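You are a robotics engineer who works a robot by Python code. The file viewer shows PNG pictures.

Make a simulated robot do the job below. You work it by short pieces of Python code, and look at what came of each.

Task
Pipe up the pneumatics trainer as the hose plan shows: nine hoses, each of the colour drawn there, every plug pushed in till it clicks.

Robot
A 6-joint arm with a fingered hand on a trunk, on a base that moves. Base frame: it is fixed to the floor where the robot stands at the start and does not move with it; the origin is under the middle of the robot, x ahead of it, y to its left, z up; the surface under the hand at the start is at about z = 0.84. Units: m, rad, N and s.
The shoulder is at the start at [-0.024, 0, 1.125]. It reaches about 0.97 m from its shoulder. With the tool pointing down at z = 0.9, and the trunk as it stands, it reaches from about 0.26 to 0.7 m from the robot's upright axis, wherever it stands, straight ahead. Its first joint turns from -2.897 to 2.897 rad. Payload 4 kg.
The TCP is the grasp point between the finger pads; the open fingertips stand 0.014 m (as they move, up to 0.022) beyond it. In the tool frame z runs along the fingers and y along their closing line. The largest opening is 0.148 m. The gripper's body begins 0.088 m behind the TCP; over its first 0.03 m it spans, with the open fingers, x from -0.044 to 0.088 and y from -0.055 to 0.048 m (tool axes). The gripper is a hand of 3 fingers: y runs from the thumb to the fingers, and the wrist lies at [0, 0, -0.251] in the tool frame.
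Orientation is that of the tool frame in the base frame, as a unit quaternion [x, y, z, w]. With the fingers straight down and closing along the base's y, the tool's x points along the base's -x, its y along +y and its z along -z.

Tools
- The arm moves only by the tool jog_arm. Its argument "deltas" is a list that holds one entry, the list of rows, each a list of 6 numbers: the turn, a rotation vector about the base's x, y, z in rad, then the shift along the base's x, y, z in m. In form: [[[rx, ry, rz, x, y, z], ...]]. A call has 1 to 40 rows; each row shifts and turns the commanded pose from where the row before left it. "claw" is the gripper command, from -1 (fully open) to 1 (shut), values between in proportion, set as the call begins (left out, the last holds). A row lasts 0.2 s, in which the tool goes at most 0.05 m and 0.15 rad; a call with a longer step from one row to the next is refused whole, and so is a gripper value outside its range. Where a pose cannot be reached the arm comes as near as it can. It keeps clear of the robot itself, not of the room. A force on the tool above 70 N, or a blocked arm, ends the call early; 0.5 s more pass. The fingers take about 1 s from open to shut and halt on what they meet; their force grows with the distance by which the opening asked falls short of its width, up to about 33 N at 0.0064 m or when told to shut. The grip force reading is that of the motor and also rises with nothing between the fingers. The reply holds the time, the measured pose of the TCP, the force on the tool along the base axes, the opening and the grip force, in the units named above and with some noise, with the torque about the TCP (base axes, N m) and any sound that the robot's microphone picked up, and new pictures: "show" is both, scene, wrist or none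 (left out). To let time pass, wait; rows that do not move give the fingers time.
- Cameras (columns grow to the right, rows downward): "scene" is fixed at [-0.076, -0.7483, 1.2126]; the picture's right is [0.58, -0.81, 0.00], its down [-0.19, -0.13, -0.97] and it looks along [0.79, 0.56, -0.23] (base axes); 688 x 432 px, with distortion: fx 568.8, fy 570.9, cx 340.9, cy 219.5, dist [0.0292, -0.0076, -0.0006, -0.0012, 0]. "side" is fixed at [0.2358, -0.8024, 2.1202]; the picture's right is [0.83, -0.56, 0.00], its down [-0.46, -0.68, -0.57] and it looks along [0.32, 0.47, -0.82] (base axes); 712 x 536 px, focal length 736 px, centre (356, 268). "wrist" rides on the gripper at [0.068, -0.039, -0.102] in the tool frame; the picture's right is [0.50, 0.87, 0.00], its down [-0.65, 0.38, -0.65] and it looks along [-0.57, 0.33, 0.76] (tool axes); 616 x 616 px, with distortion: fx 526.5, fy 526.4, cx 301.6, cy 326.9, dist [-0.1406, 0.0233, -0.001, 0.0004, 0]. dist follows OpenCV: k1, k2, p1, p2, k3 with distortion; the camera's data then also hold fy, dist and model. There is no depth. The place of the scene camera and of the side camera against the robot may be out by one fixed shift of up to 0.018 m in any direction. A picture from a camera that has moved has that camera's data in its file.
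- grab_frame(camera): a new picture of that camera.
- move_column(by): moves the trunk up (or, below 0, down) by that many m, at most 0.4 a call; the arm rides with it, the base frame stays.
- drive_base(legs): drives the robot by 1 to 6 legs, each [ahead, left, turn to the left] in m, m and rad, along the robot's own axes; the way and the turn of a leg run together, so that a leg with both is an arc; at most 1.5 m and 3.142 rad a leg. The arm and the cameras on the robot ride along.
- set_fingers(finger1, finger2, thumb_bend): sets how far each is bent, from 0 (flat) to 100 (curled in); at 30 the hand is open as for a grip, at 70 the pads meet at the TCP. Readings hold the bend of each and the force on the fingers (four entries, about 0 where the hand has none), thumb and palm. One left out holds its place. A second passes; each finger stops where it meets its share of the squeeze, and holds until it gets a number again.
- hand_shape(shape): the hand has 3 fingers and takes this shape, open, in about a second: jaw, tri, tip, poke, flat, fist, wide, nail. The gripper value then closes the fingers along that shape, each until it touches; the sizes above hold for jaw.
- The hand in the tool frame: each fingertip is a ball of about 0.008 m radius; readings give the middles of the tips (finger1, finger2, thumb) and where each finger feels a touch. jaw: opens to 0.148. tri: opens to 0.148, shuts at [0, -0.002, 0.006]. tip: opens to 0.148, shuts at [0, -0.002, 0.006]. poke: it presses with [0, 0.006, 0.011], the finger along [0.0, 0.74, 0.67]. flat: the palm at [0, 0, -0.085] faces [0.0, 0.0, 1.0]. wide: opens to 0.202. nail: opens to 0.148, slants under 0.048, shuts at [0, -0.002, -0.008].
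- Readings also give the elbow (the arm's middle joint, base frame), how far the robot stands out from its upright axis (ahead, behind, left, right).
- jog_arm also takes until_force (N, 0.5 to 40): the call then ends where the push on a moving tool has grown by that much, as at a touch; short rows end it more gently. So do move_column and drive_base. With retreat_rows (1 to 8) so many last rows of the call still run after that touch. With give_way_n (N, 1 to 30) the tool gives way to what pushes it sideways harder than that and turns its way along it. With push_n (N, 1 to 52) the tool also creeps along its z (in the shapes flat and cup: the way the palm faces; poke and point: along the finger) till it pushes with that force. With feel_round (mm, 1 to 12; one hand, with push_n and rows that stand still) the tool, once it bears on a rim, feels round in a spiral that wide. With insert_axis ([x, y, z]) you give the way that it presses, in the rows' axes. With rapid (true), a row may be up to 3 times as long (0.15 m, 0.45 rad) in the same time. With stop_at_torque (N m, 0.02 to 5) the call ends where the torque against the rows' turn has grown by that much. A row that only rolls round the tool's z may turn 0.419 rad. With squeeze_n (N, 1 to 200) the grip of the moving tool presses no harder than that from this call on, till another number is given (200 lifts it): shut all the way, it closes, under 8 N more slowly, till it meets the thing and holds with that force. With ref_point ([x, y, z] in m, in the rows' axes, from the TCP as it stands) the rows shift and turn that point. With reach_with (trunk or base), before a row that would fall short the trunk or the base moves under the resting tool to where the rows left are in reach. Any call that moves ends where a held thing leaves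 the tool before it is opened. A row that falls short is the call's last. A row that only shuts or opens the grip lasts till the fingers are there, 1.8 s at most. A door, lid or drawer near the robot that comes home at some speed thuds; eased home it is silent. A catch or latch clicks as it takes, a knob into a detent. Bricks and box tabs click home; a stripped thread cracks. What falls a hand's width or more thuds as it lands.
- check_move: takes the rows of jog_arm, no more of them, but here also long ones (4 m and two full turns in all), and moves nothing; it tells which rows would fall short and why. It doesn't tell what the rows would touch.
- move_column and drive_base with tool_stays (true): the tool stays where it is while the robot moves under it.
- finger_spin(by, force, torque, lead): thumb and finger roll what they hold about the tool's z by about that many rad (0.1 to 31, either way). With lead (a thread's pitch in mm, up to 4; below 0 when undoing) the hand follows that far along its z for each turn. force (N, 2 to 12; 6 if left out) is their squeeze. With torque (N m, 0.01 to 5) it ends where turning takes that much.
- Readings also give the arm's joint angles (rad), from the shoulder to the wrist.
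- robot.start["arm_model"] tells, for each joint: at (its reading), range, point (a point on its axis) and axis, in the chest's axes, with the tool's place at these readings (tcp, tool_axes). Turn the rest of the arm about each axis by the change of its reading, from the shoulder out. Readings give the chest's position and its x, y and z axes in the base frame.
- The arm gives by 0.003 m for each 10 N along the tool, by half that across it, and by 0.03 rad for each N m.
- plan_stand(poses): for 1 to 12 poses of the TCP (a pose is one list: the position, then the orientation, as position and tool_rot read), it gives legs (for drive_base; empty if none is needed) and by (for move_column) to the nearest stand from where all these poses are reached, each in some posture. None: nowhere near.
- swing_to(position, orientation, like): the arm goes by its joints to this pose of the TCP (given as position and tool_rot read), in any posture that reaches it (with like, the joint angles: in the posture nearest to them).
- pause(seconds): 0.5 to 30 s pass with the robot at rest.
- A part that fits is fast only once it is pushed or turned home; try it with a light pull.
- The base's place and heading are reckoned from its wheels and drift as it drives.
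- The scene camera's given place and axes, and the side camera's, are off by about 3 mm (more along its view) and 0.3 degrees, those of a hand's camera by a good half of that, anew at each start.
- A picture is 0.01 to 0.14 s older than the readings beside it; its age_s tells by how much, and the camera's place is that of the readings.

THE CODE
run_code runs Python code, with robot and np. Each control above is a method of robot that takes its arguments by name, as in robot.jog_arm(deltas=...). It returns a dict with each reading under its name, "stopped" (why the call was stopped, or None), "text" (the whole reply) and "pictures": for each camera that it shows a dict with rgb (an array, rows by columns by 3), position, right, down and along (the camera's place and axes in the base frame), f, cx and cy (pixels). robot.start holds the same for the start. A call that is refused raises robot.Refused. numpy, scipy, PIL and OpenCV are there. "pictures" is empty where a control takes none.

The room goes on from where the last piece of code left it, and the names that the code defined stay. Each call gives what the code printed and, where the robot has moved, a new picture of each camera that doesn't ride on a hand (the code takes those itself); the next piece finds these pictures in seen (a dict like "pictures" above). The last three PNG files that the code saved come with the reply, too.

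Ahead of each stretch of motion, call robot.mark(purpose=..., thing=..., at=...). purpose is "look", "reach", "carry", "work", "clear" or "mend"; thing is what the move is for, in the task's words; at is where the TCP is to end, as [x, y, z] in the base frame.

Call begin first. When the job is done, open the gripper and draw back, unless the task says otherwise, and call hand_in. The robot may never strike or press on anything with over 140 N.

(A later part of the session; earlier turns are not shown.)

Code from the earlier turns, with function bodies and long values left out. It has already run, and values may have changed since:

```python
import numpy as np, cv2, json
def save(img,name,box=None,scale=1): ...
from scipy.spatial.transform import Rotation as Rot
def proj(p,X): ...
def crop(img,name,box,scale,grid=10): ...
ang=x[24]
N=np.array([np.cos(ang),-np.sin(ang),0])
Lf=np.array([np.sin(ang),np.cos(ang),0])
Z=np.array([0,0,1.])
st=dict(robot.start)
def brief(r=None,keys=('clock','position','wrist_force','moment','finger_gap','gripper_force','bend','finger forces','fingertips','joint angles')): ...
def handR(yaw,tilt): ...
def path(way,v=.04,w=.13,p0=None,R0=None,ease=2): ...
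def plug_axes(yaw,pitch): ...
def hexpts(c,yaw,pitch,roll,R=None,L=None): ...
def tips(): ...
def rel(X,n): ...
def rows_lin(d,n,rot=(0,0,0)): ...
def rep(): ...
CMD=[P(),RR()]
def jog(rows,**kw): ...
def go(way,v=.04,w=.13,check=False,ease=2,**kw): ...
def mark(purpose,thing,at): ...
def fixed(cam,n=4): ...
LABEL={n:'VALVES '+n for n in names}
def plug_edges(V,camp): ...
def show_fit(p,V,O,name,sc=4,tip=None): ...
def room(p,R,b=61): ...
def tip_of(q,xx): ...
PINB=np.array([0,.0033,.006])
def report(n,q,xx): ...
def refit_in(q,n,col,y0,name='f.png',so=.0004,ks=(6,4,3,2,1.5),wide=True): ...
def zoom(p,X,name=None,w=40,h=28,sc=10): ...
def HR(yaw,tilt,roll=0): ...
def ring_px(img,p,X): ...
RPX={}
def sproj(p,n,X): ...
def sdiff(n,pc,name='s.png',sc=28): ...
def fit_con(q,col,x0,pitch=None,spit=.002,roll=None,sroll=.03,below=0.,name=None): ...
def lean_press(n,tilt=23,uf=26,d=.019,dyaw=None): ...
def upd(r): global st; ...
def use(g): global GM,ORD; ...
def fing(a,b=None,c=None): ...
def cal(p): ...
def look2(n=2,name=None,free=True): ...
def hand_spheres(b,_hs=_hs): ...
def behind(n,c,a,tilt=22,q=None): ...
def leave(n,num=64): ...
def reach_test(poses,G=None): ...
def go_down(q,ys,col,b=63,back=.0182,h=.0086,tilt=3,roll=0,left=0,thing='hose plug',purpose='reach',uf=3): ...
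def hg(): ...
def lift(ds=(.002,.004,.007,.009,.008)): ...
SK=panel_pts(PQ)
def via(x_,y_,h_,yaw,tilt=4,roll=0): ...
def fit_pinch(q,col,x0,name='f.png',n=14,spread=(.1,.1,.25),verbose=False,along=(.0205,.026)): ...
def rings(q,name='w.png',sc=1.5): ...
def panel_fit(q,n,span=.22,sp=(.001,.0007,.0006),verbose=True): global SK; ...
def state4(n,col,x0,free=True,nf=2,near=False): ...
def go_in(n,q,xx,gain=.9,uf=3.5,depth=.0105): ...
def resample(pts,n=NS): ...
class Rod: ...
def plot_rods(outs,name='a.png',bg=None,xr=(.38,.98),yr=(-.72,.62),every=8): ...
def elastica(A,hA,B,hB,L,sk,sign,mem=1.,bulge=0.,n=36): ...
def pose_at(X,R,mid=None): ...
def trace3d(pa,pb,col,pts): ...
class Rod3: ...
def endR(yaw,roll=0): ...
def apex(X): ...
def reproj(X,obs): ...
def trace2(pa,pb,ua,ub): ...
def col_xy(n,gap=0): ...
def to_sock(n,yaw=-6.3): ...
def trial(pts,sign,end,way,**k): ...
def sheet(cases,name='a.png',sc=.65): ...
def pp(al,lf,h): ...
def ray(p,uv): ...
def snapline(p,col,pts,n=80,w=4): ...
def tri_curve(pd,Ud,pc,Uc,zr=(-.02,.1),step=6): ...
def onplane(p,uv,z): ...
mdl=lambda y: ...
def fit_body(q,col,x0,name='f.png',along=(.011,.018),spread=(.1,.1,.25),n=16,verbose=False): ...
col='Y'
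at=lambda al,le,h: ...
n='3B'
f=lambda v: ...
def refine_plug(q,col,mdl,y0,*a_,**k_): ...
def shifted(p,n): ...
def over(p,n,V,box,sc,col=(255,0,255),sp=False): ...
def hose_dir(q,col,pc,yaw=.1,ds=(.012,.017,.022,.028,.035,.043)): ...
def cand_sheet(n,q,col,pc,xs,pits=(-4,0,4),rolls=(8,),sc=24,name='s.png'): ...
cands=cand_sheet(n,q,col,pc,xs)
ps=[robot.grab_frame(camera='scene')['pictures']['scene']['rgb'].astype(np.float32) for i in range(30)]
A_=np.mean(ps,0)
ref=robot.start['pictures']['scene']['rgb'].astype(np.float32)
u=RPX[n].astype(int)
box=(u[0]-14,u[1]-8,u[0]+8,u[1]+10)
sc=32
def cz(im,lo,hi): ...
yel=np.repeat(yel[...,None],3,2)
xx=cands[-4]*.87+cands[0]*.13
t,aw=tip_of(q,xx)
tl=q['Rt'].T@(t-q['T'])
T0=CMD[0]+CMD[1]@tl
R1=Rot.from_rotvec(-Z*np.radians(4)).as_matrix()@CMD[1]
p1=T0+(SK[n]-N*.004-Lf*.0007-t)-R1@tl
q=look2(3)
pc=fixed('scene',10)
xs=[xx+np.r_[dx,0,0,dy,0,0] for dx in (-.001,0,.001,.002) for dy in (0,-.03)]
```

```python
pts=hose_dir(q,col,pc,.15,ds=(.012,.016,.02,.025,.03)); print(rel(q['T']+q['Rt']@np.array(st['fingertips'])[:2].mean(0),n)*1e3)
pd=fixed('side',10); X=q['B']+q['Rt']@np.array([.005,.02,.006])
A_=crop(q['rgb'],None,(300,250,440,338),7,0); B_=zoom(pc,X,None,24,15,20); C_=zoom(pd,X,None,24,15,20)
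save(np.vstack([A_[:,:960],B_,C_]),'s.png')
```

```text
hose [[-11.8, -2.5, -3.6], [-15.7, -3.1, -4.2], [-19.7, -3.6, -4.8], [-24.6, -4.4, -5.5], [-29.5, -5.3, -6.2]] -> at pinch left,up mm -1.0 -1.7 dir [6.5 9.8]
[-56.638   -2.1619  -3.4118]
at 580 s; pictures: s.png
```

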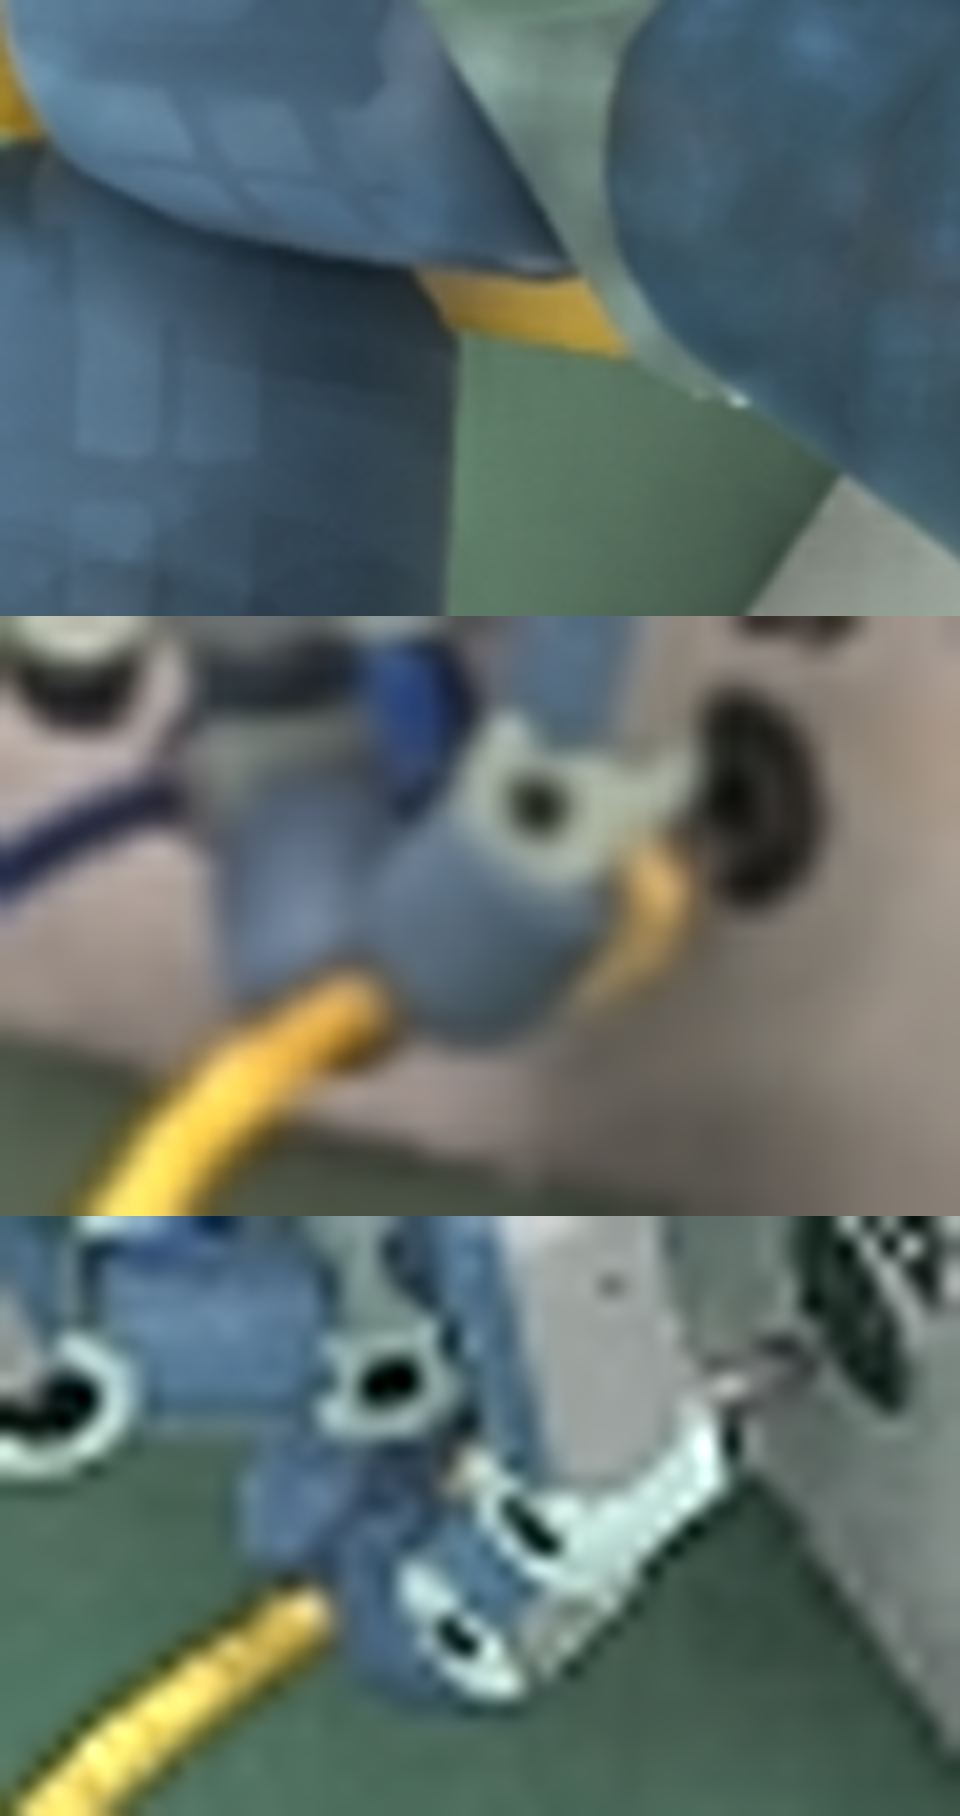

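```python
def ring_px(p,n,half=None):
    """centre of the socket's dark disc in a fixed camera's picture"""
    th=np.linspace(0,2*np.pi,60); U=proj(p,SK[n]+.011*(np.outer(np.cos(th),Lf)+np.outer(np.sin(th),Z))); return U
def views(n,q,t,aw,roll,pc,pd,sc=26,name='s.png'):
    V=hexpts(t-aw*.03,np.arctan2(aw[1],aw[0]),np.arcsin(aw[2]),roll); ims=[]
    for p_,sp in ((pc,True),(pd,False)):
        pj=(lambda X: sproj(p_,n,X)) if sp else (lambda X: proj(p_,X)+DSH)
        u=pj(SK[n])[0].astype(int); box=np.array((u[0]-18,u[1]-8,u[0]+8,u[1]+12)); im0=crop(p_['rgb'],None,box,sc,0); im=im0.copy(); f=lambda v: tuple(np.round((v-box[:2]+.5)*sc-.5).astype(int))
        uv=pj(V)
        for i,j,s in plug_edges(V,p_['position']): cv2.line(im,f(uv[i]),f(uv[j]),(255,0,255),1,cv2.LINE_AA)
        e=pj([t-aw*.016,t-aw*.003]); cv2.line(im,f(e[0]),f(e[1]),(0,255,255),1); cv2.circle(im,f(e[1]),int(.003*p_['f']/((t-p_['position'])@p_['along'])*sc),(0,255,255),1)
        th=np.linspace(0,2*np.pi,60); U=pj(SK[n]+.011*(np.outer(np.cos(th),Lf)+np.outer(np.sin(th),Z))); cv2.polylines(im,[np.array([f(v) for v in U],np.int32)],True,(0,255,0),1)
        d=pj([t,t+Z*.001,t+Lf*.001,t+N*.001]); print('   px per mm: Z',((d[1]-d[0])*sc).round(1),'L',((d[2]-d[0])*sc).round(1),'N',((d[3]-d[0])*sc).round(1)); ims.append(np.hstack([im0,im]))
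    save(np.vstack(ims),name); return V
DSH=np.zeros(2)
dirv=lambda l,u: plug_axes(-ang+np.radians(l),np.radians(u))[0]
V=views(n,q,SK[n]-N*.0035+Lf*.002-Z*.002,dirv(5,4),0.2,pc,pd)
u=proj(q,V.mean(0))[0].astype(int); save(over(q,n,V,np.array((u[0]-70,u[1]-45,u[0]+70,u[1]+45)),6),'f.png')
```

```text
px per mm: Z [  0.2 -13.1] L [-10.8  -2.7] N [ 8.3 -3.1]
   px per mm: Z [ 1.1 -7.2] L [-6.7 -9.6] N [11.1 -5.1]
at 580 s; pictures: s.png, f.png
```

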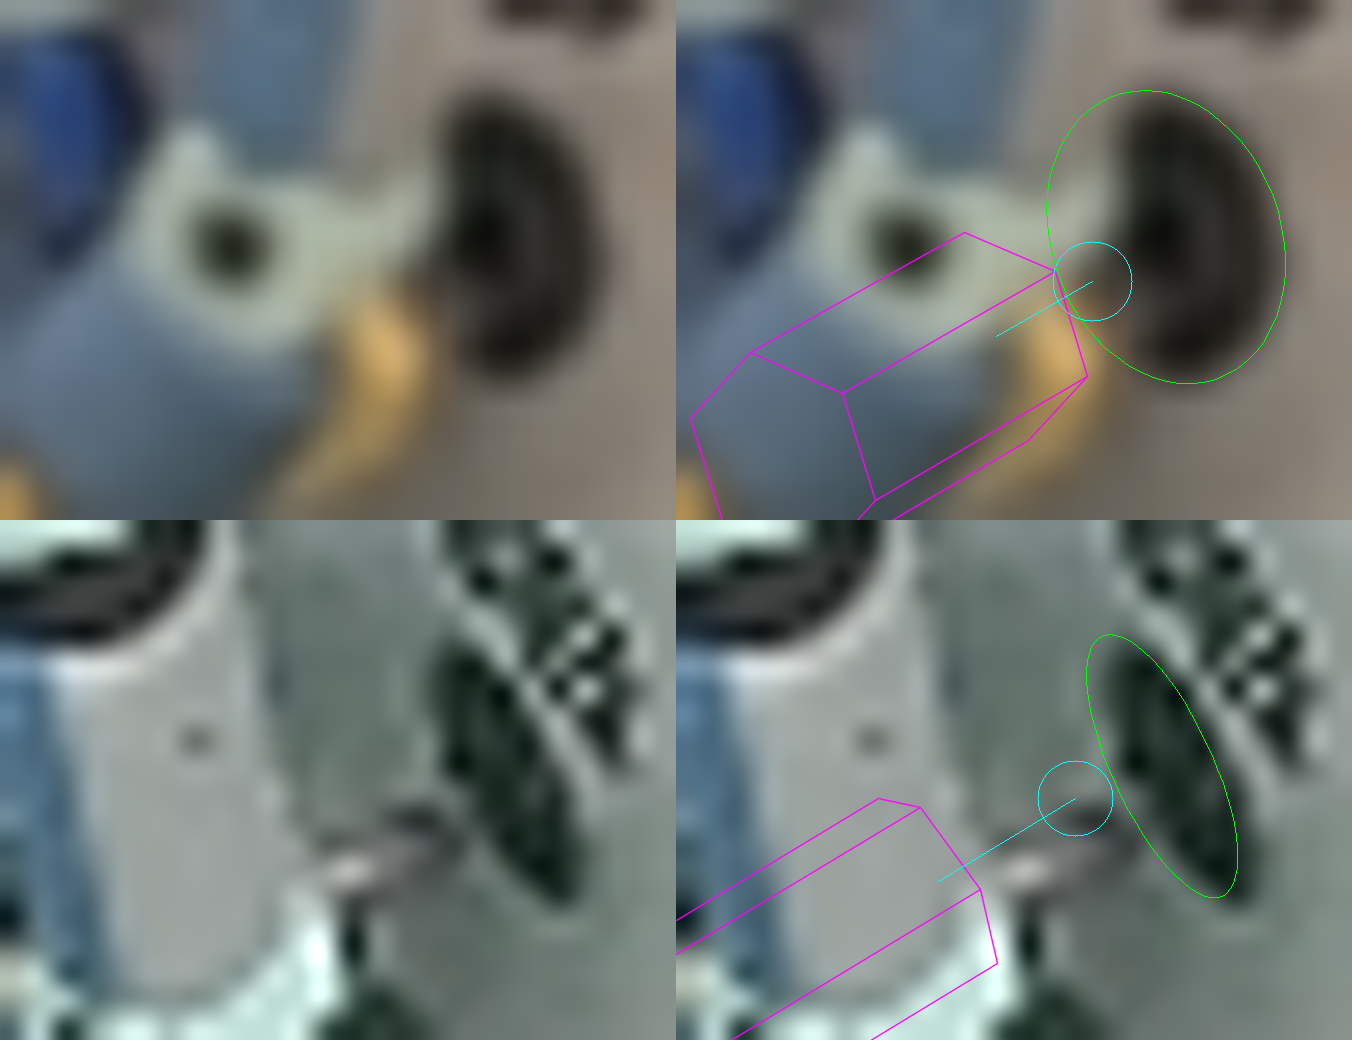

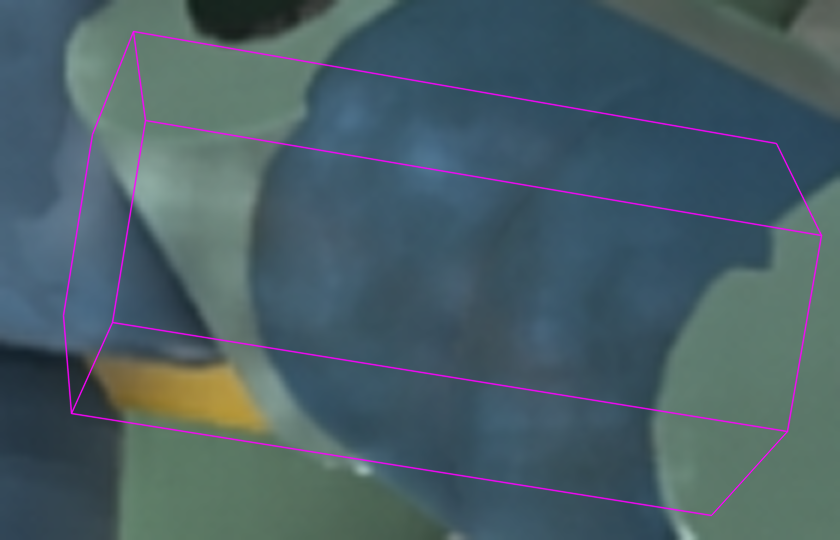

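```python
def xx_from(q,t,aw,roll=0):
    al=q['Rt'].T@aw; return np.r_[q['Rt'].T@(t-aw*.03-q['T']),np.arctan2(al[1],al[0])-np.pi/2,np.arcsin(al[2]),roll]
xx=xx_from(q,SK[n]-N*.0035+Lf*.0004-Z*.0044,dirv(3.7,.7)); report(n,q,xx)
dep=go_in(n,q,xx,gain=1.)
q=look2(3,free=False); panel_fit(q,n); rings(q); pc=fixed('scene',8); pd=fixed('side',8); DSH=np.array([17,8])/26
V=views(n,q,SK[n]+N*dep,dirv(3.7,.7),0.2,pc,pd)
```

```text
tip rel 3B [-3.5  0.4 -4.4] meets face at [ 0.6 -4.4] dir left,up deg [3.7 0.7] room 25.7
   grip along,below 23.2 1.9
stopped: stopped in row 8: the force on the tool changed by as much as was asked; the commanded pose now lies on the row's line, as far along as the tool got | clock: 582.0 | wrist_force: [-2.0, 0.5, -0.7] | bend: [68.0, 72.0, 100.0] | finger forces: [1.4, 0.6, 0.0, 0.1, 0.0, 0.0] | fingertips: [[0.011, 0.0031, 0.0068], [-0.0002, 0.008, 0.0036], [0.0001, 0.028, -0.0378]]
  >> ['touch: [[0.0129, 0.0097, 0.007], [0.0036, 0.0131, 0.0045], -]', "joints allow a turn about the tool's z of: [2.793, -3.142]", "stopped in row 8: the force on the tool changed by as much as was asked; the commanded pose now lies on the row's line, as far along as the tool got"]
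   tips rel [-47.1  -3.3   3.2] thumb [-28.7  -4.6  48.3] F(N,L,Z) [-2.   0.3 -0.7]
   depth by travel 6.3
   ring arcs {'3A': 26, '3B': 6, '4A': 21} shift [-1.7 -0.8  0.6]
   px per mm: Z [  0.2 -13. ] L [-10.8  -2.6] N [ 8.2 -3. ]
   px per mm: Z [ 1.2 -7.2] L [-6.8 -9.6] N [11.1 -5.1]
at 582 s; pictures: scene, side, w.png, s.png
```

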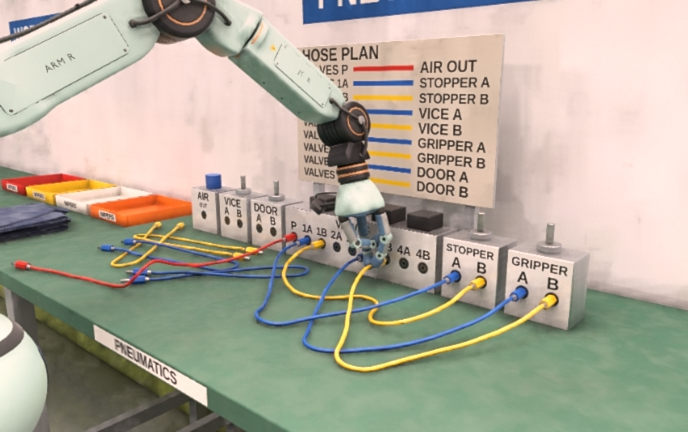

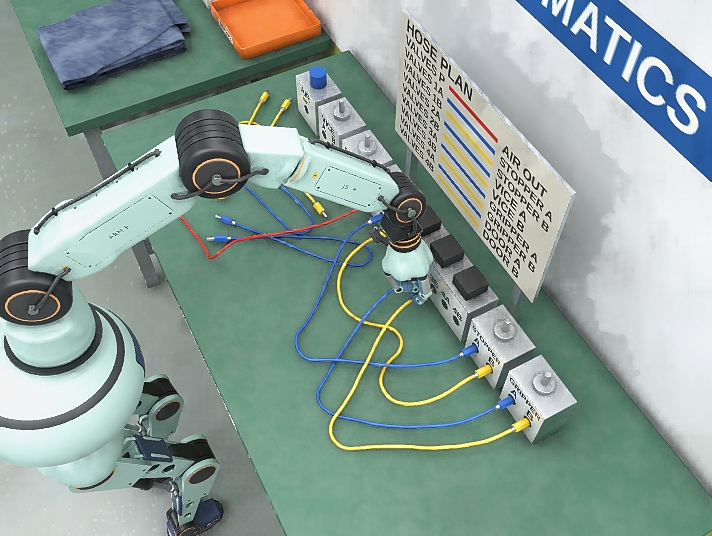

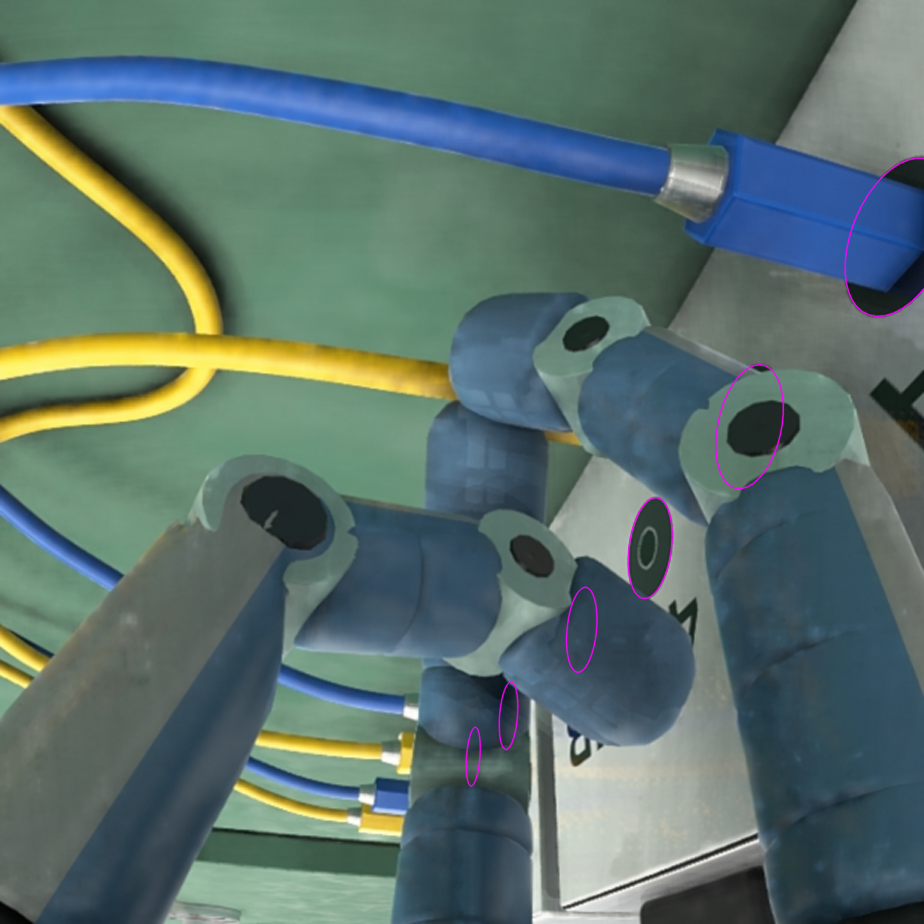

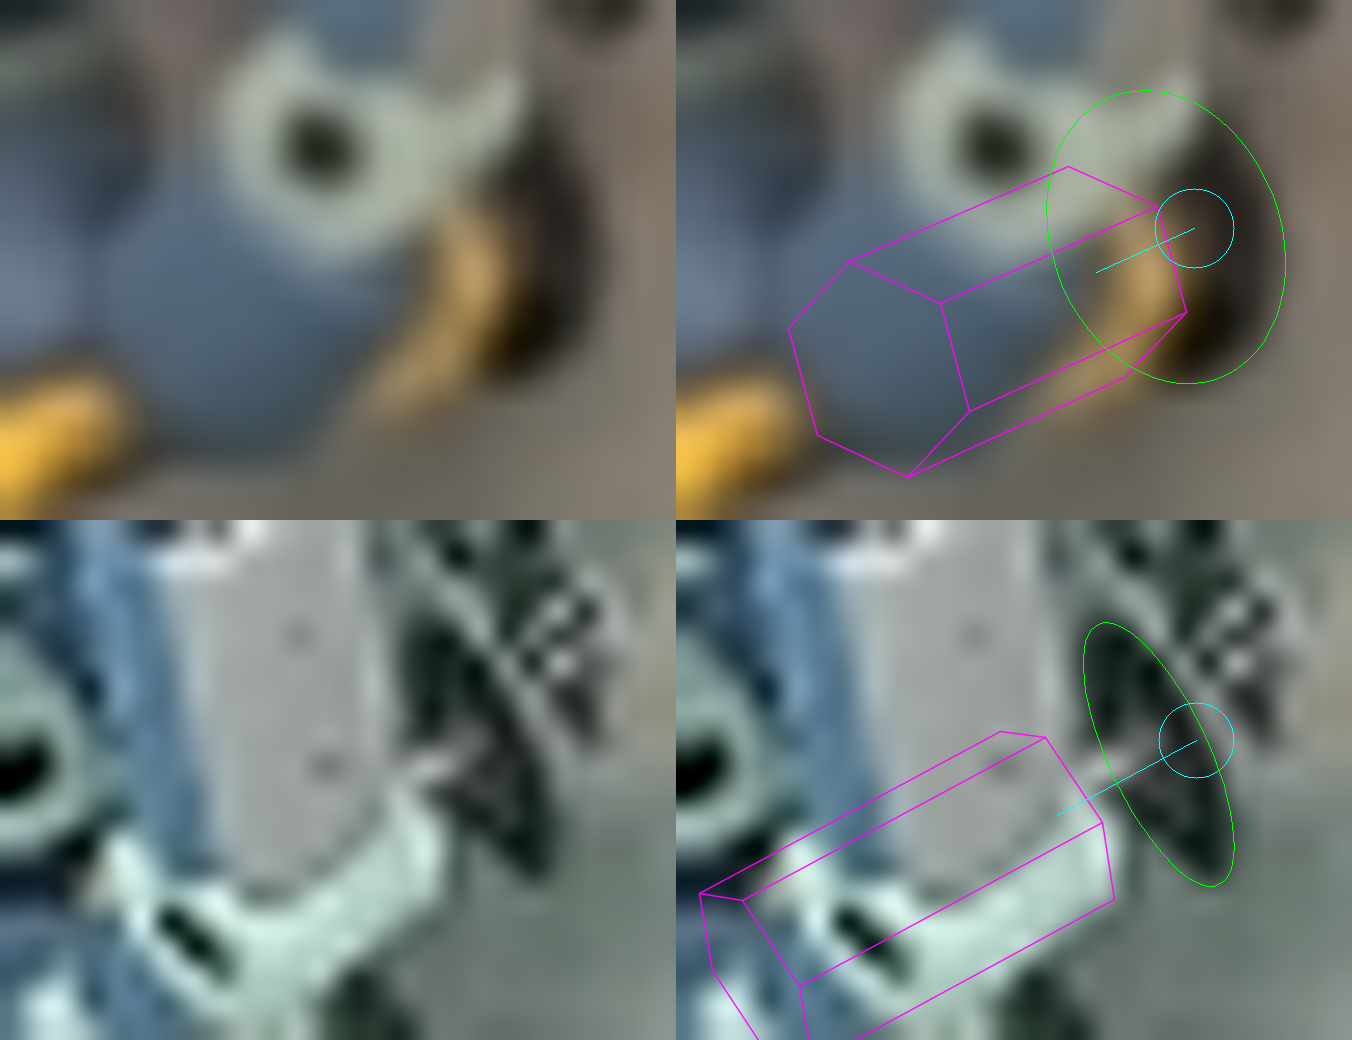

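```python
def lean_press2(n,tilt=19,dyaw=0,roll=0,uf=26,d=.023,dz=.001):
    mid=np.array(st['fingertips'])[:2].mean(0); T0=CMD[0]+CMD[1]@mid; R1=HR(-np.degrees(ang)+dyaw,tilt,roll)
    t=rel(tips()[:2].mean(0),n); lev=-(Lf*t[1]+Z*(t[2]-dz))*.7
    p1=T0+N*.003+lev-R1@mid
    rows=path([(p1,R1)],.004,.07,p0=CMD[0],R0=CMD[1],ease=0); rows+=rows_lin(N*(d-.003),int(np.ceil((d-.003)/.0028)))+[[0]*6]
    print('   room at end',room(p1+N*.014,R1,69)); mark('work','plug into '+LABEL[n],p1+N*.008)
    r=jog(rows,until_force=uf); brief(keys=('clock','wrist_force','bend','finger forces','fingertips')); rep(); return 'snap' in r['text']
ok=lean_press2(n,dyaw=-9,roll=-4); print(ok)
q=look2(2,'w.png',free=False)
```

```text
room at end (np.float64(16.2), 24)
stopped: stopped in row 6: the held thing left the tool; the commanded pose is now the measured one | clock: 583.7 | wrist_force: [-1.5, -0.5, 1.3] | bend: [68.0, 72.0, 100.0] | finger forces: [0.0, 2.5, 0.0, 0.0, 0.0, 0.0] | fingertips: [[0.012, 0.0022, 0.0074], [0.0014, 0.0075, 0.0032], [-0.0002, 0.0286, -0.0394]]
  >> ['touch: [-, [0.0026, 0.0135, 0.008], -]', "joints allow a turn about the tool's z of: [3.142, -2.793]", 'stopped in row 6: the held thing left the tool; the commanded pose is now the measured one']
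   tips rel [-46.8   0.6   0.4] thumb [-37.4  -3.8  50.4] F(N,L,Z) [-1.4 -0.7  1.3]
False
at 584 s; pictures: scene, side, w.png
```

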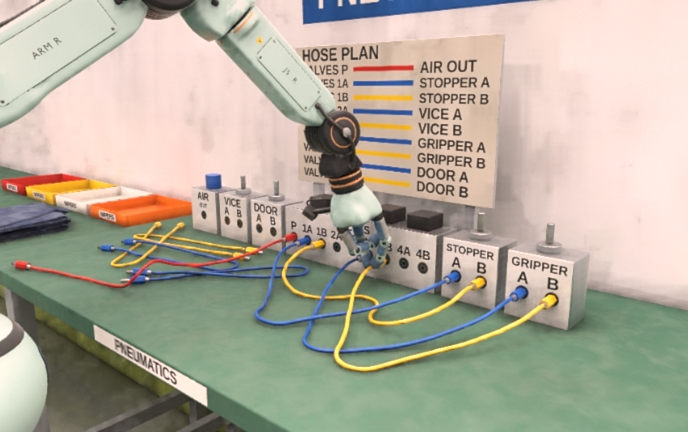

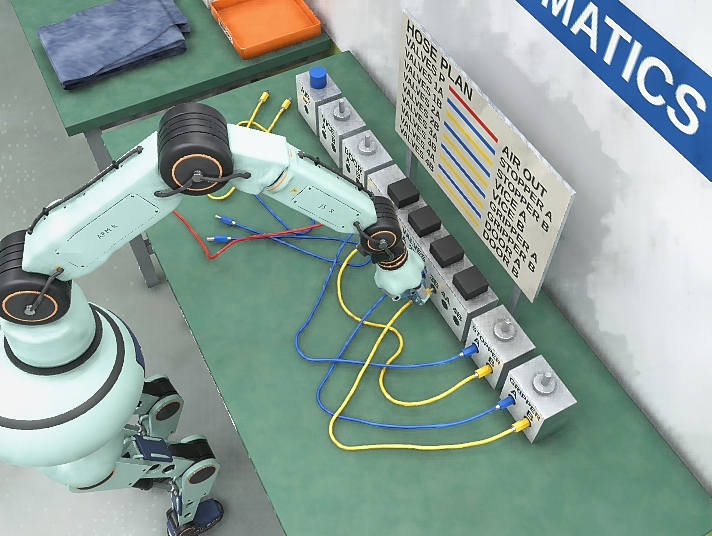

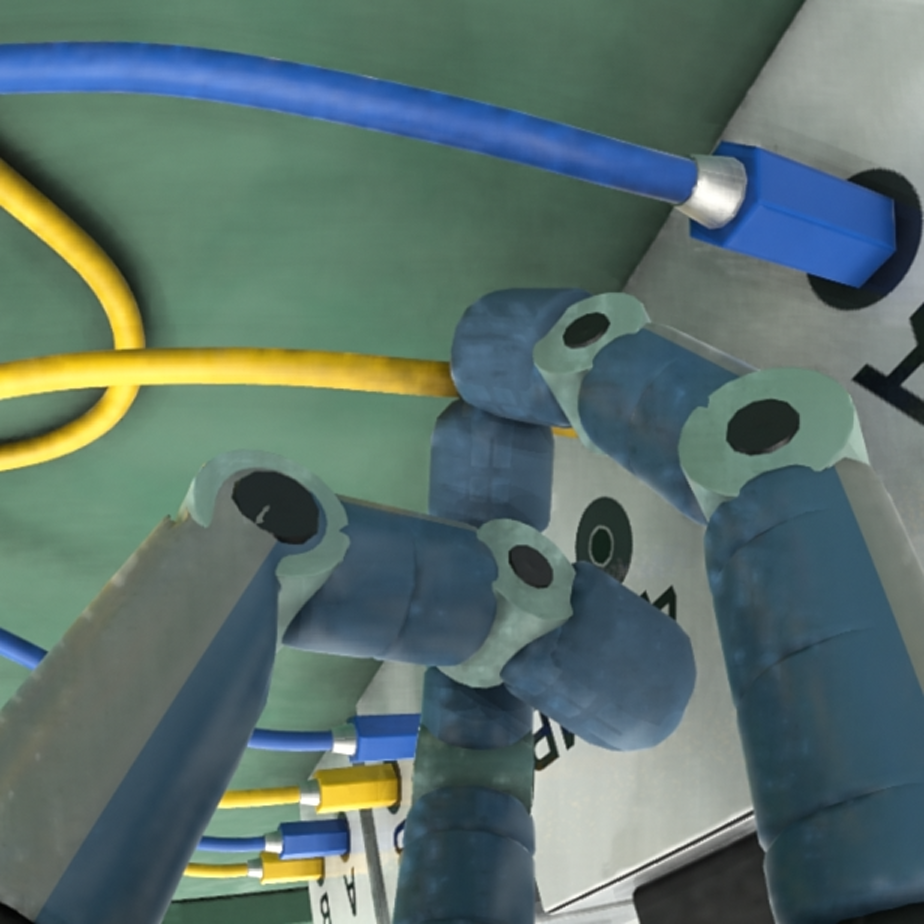

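```python
r=jog(rows_lin(N*.020,8)+[[0]*6],until_force=24); brief(keys=('clock','wrist_force','bend','finger forces','fingertips')); rep()
q=look2(2,'w.png',free=False)
```

```text
stopped: None | clock: 585.6 | wrist_force: [-19.5, 0.0, 6.0] | bend: [71.0, 74.0, 100.0] | finger forces: [1.8, 18.3, 0.1, 0.0, 0.0, 0.0] | fingertips: [[0.0119, -0.0061, 0.005], [0.0007, -0.0013, 0.002], [-0.0002, 0.0286, -0.0394]]
  >> ['touch: [[0.0116, 0.0024, 0.0051], [0.0006, 0.0039, 0.0067], -]', "joints allow a turn about the tool's z of: [3.142, -2.793]"]
   tips rel [-41.7  -0.5   2.2] thumb [-23.4  -6.2  52.8] F(N,L,Z) [-19.4  -2.2   6. ]
at 586 s; pictures: scene, side, w.png
```

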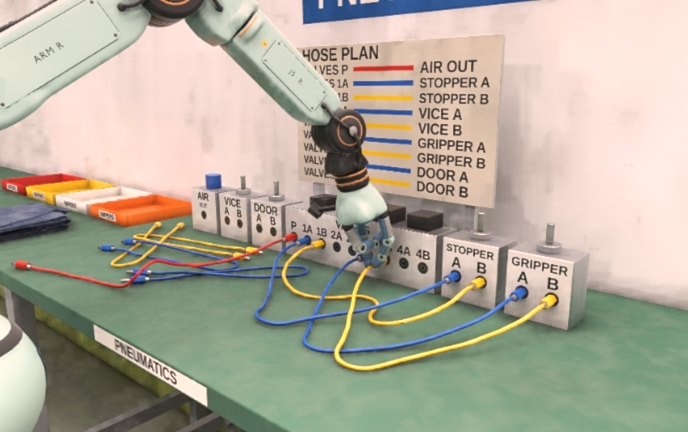

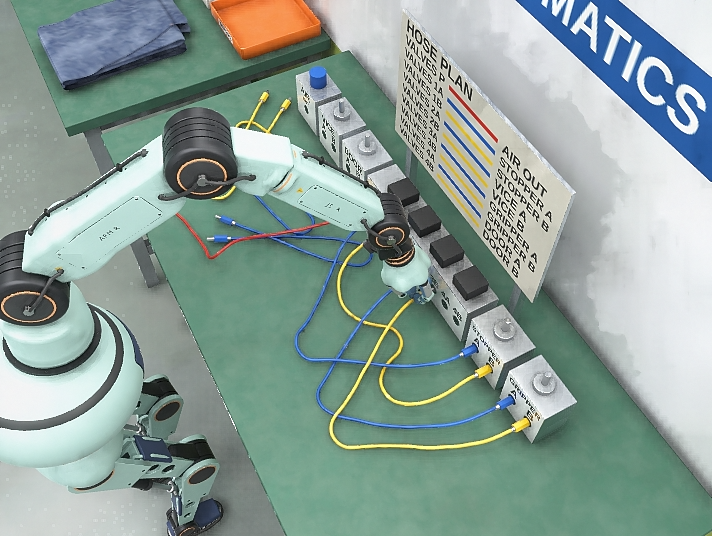

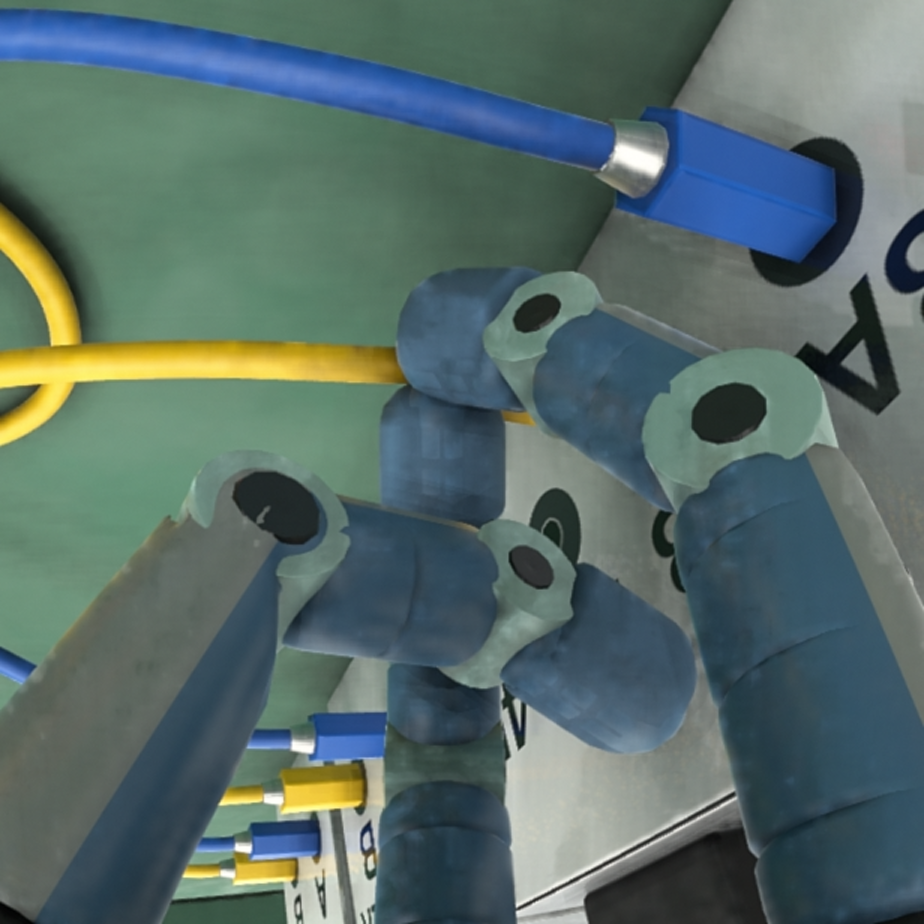

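```python
r=jog(rows_lin(-N*.012+Z*.001,3)); brief(keys=('wrist_force',)); fing(64); brief(keys=('wrist_force','bend','fingertips')); rep()
q=look2(3,'w.png'); panel_fit(q,n); yi,c_,a_=refit_in(q,n,col,np.r_[.011,0,0,.1,0,0])
```

```text
stopped: stopped in row 3: the held thing left the tool; the commanded pose is now the measured one | wrist_force: [-5.3, 0.5, 0.9]
  >> ['touch: [-, [0.0028, 0.01, 0.0065], -]', "joints allow a turn about the tool's z of: [3.142, -2.793]", 'stopped in row 3: the held thing left the tool; the commanded pose is now the measured one']
stopped: None | wrist_force: [1.6, 2.0, 1.8] | bend: [56.0, 63.0, 100.0] | fingertips: [[0.0216, 0.0236, 0.009], [-0.0143, 0.013, 0.0082], [-0.0003, 0.0277, -0.0384]]
  >> ['mean force: [-2.65, 1.3, 0.94]', 'touch: [[0.0158, 0.0259, 0.0118], -, -]']
   tips rel [-23.1  -4.3   3.3] thumb [-27.5  -3.5  51.2] F(N,L,Z) [1.4 2.2 1.8]
   ring arcs {'3A': 39, '3B': 22, '4A': 41, 'SA': 12, 'SB': 1} shift [-1.6  0.4  0.4]
3B depth 10.8 left,up,roll [ 4.3  3.7 -7.1] off [-0.7 -0.8] fit 0.11 107
at 588 s; pictures: scene, side, w.png, f.png
```

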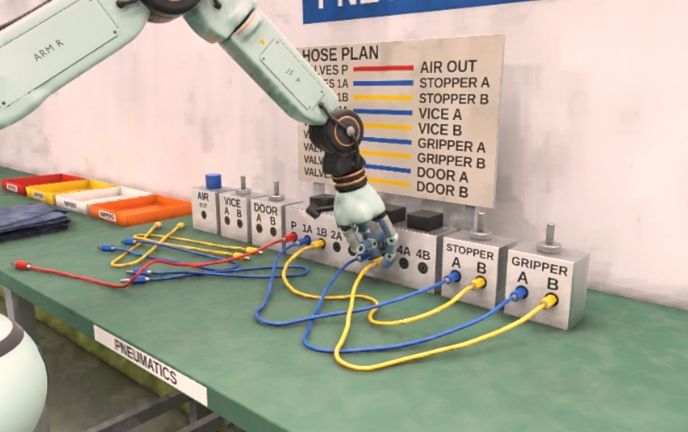

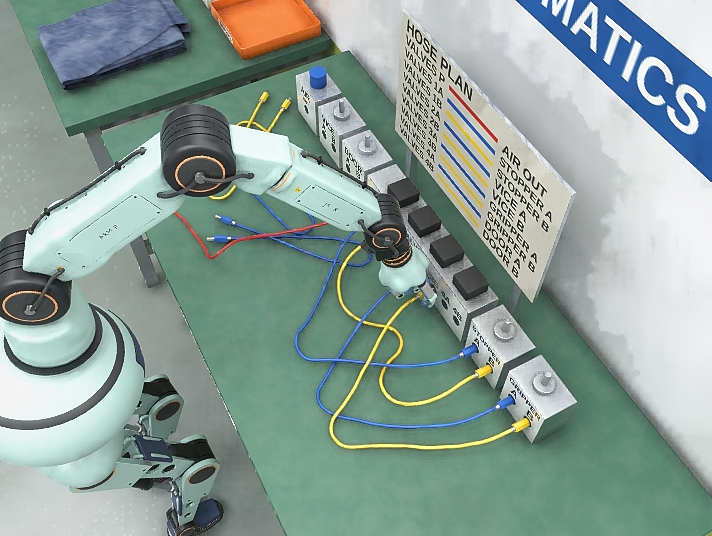

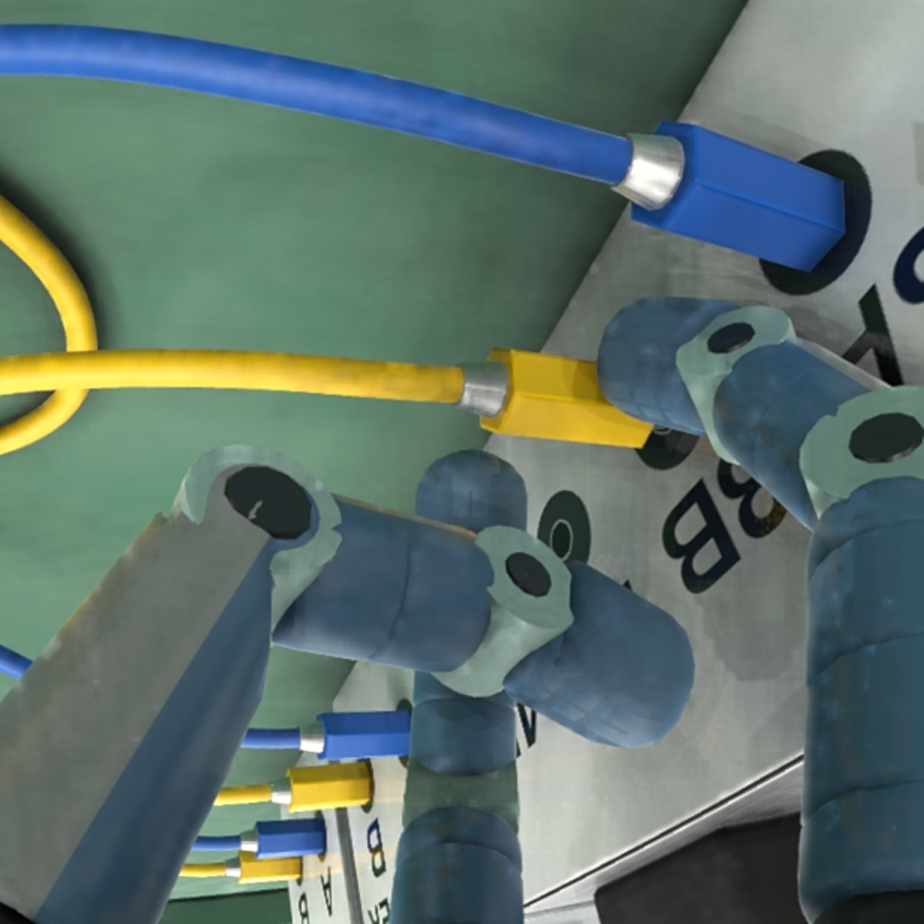

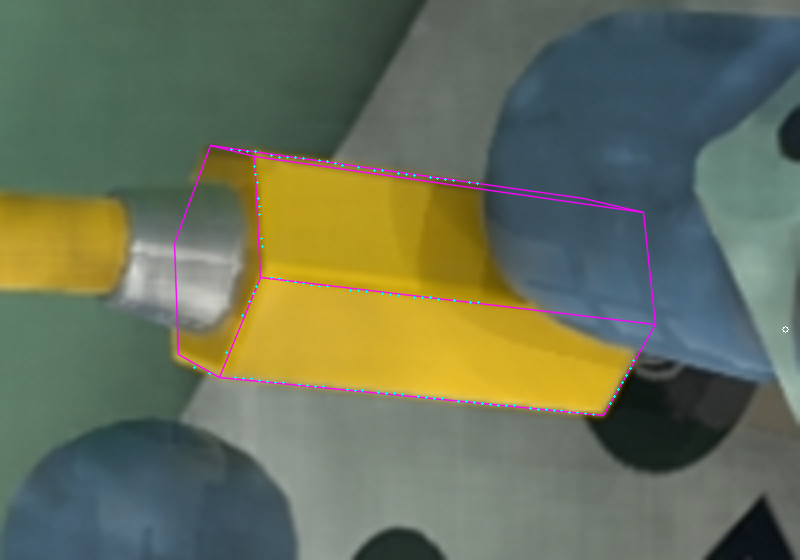

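```python
fing(62); brief(keys=('wrist_force','bend','fingertips','finger forces')); rep()
```

```text
stopped: None | wrist_force: [-0.1, -0.5, -0.7] | bend: [65.0, 62.0, 100.0] | fingertips: [[0.02, 0.0043, 0.0016], [-0.0204, 0.0113, 0.0063], [-0.0003, 0.0277, -0.0384]] | finger forces: [0.0, 0.0, 0.1, 0.0, 0.0, 0.1]
  >> ['mean force: [0.48, 0.63, 0.48]']
   tips rel [-37.1  -8.8   4.7] thumb [-29.4  -6.3  50.8] F(N,L,Z) [-0.  -0.5 -0.7]
at 589 s; pictures: scene, side
```

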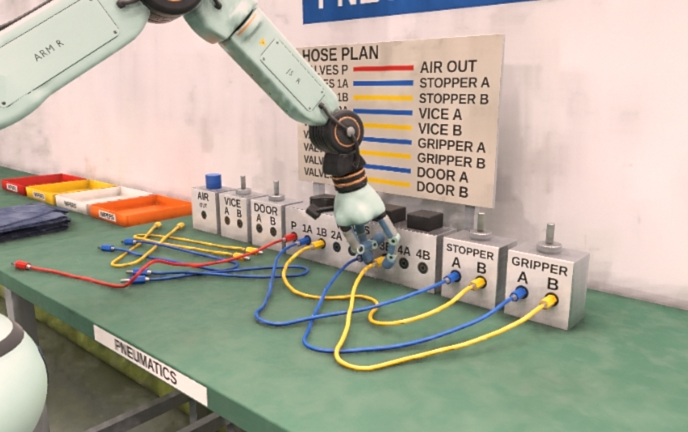

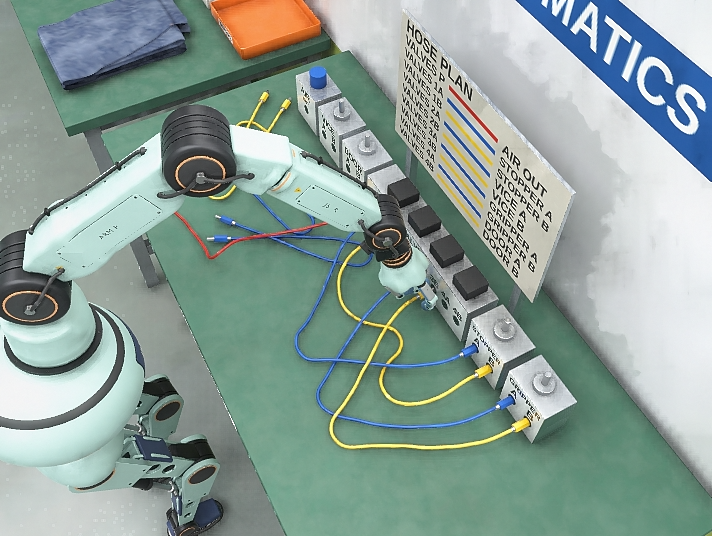

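```python
upd(robot.pause(seconds=1.0)); brief(keys=('wrist_force','bend','fingertips','finger forces')); rep()
q=look2(3,'w.png'); panel_fit(q,n); yi,c_,a_=refit_in(q,n,col,yi)
```

```text
stopped: None | wrist_force: [0.0, -0.2, -0.9] | bend: [65.0, 62.0, 100.0] | fingertips: [[0.0187, 0.0053, 0.0021], [-0.0204, 0.0113, 0.0063], [0.0005, 0.0291, -0.0384]] | finger forces: [0.0, 0.0, 0.1, 0.1, 0.0, 0.1]
  >> ['mean force: [0.04, -0.07, 0.04]']
   tips rel [-36.6  -9.4   4.7] thumb [-28.   -5.6  51.2] F(N,L,Z) [ 0.  -0.2 -0.9]
   ring arcs {'3A': 38, '3B': 18, '4A': 42} shift [-1.7 -0.2  0.9]
3B depth 9.6 left,up,roll [  3.3   2.6 -10.2] off [0.  0.2] fit 0.06 66
at 590 s; pictures: scene, side, w.png, f.png
```

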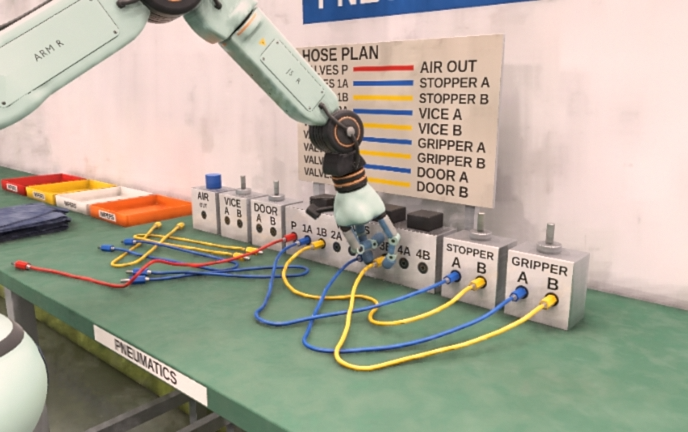

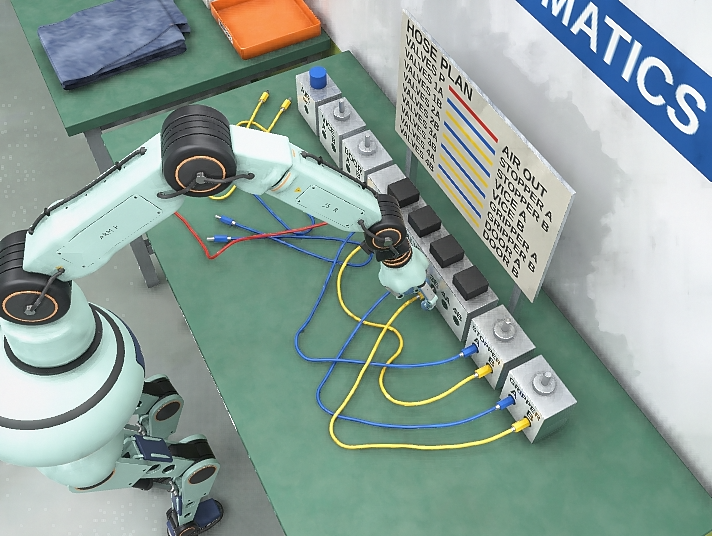

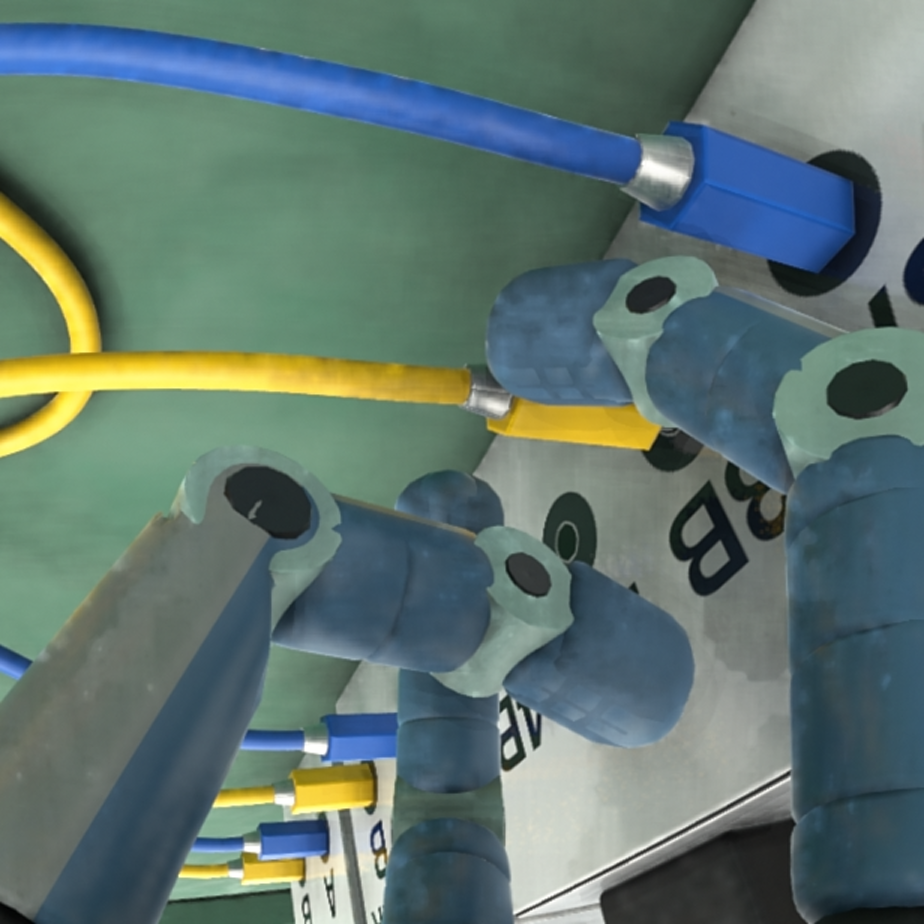

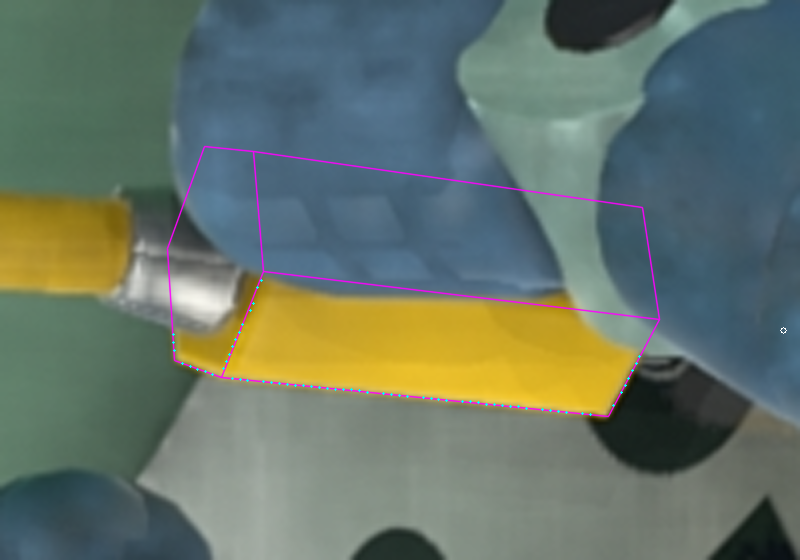

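```python
Rb=handR(-ang,np.radians(20)); X=c_-a_*.0245-Z*.0005; pe=X-Rb@PINB+(CMD[0]-q['B'])*.5; mark('work','plug into '+LABEL[n],pe)
go([(pe,Rb)],v=.006,w=.07,ease=1); brief(keys=('wrist_force','bend','fingertips','finger forces'))
fing(70.5); brief(keys=('wrist_force','bend','fingertips','finger forces')); rep()
q=look2(2,'w.png',free=False)
```

```text
stopped: None | wrist_force: [0.0, -0.4, -0.8] | bend: [65.0, 62.0, 100.0] | fingertips: [[0.0187, 0.0053, 0.0021], [-0.0204, 0.0113, 0.0063], [-0.0003, 0.0287, -0.0381]] | finger forces: [0.0, 0.1, 0.1, 0.0, 0.1, 0.1]
  >> ["joints allow a turn about the tool's z of: [3.665, -2.269]"]
stopped: None | wrist_force: [-1.4, 1.1, 2.7] | bend: [69.0, 68.0, 100.0] | fingertips: [[0.0081, 0.0029, 0.007], [-0.0104, 0.0033, 0.0082], [-0.0003, 0.0287, -0.0381]] | finger forces: [1.6, 1.3, 0.0, 0.0, 0.0, 0.0]
  >> ['mean force: [0.15, 0.8, 1.84]', 'touch: [[0.0074, 0.0103, 0.009], [-0.0085, 0.0119, 0.0089], -]']
   tips rel [-43.1  -3.   -2.8] thumb [-34.9  -1.9  48.9] F(N,L,Z) [-1.5  0.9  2.7]
at 593 s; pictures: scene, side, w.png
```

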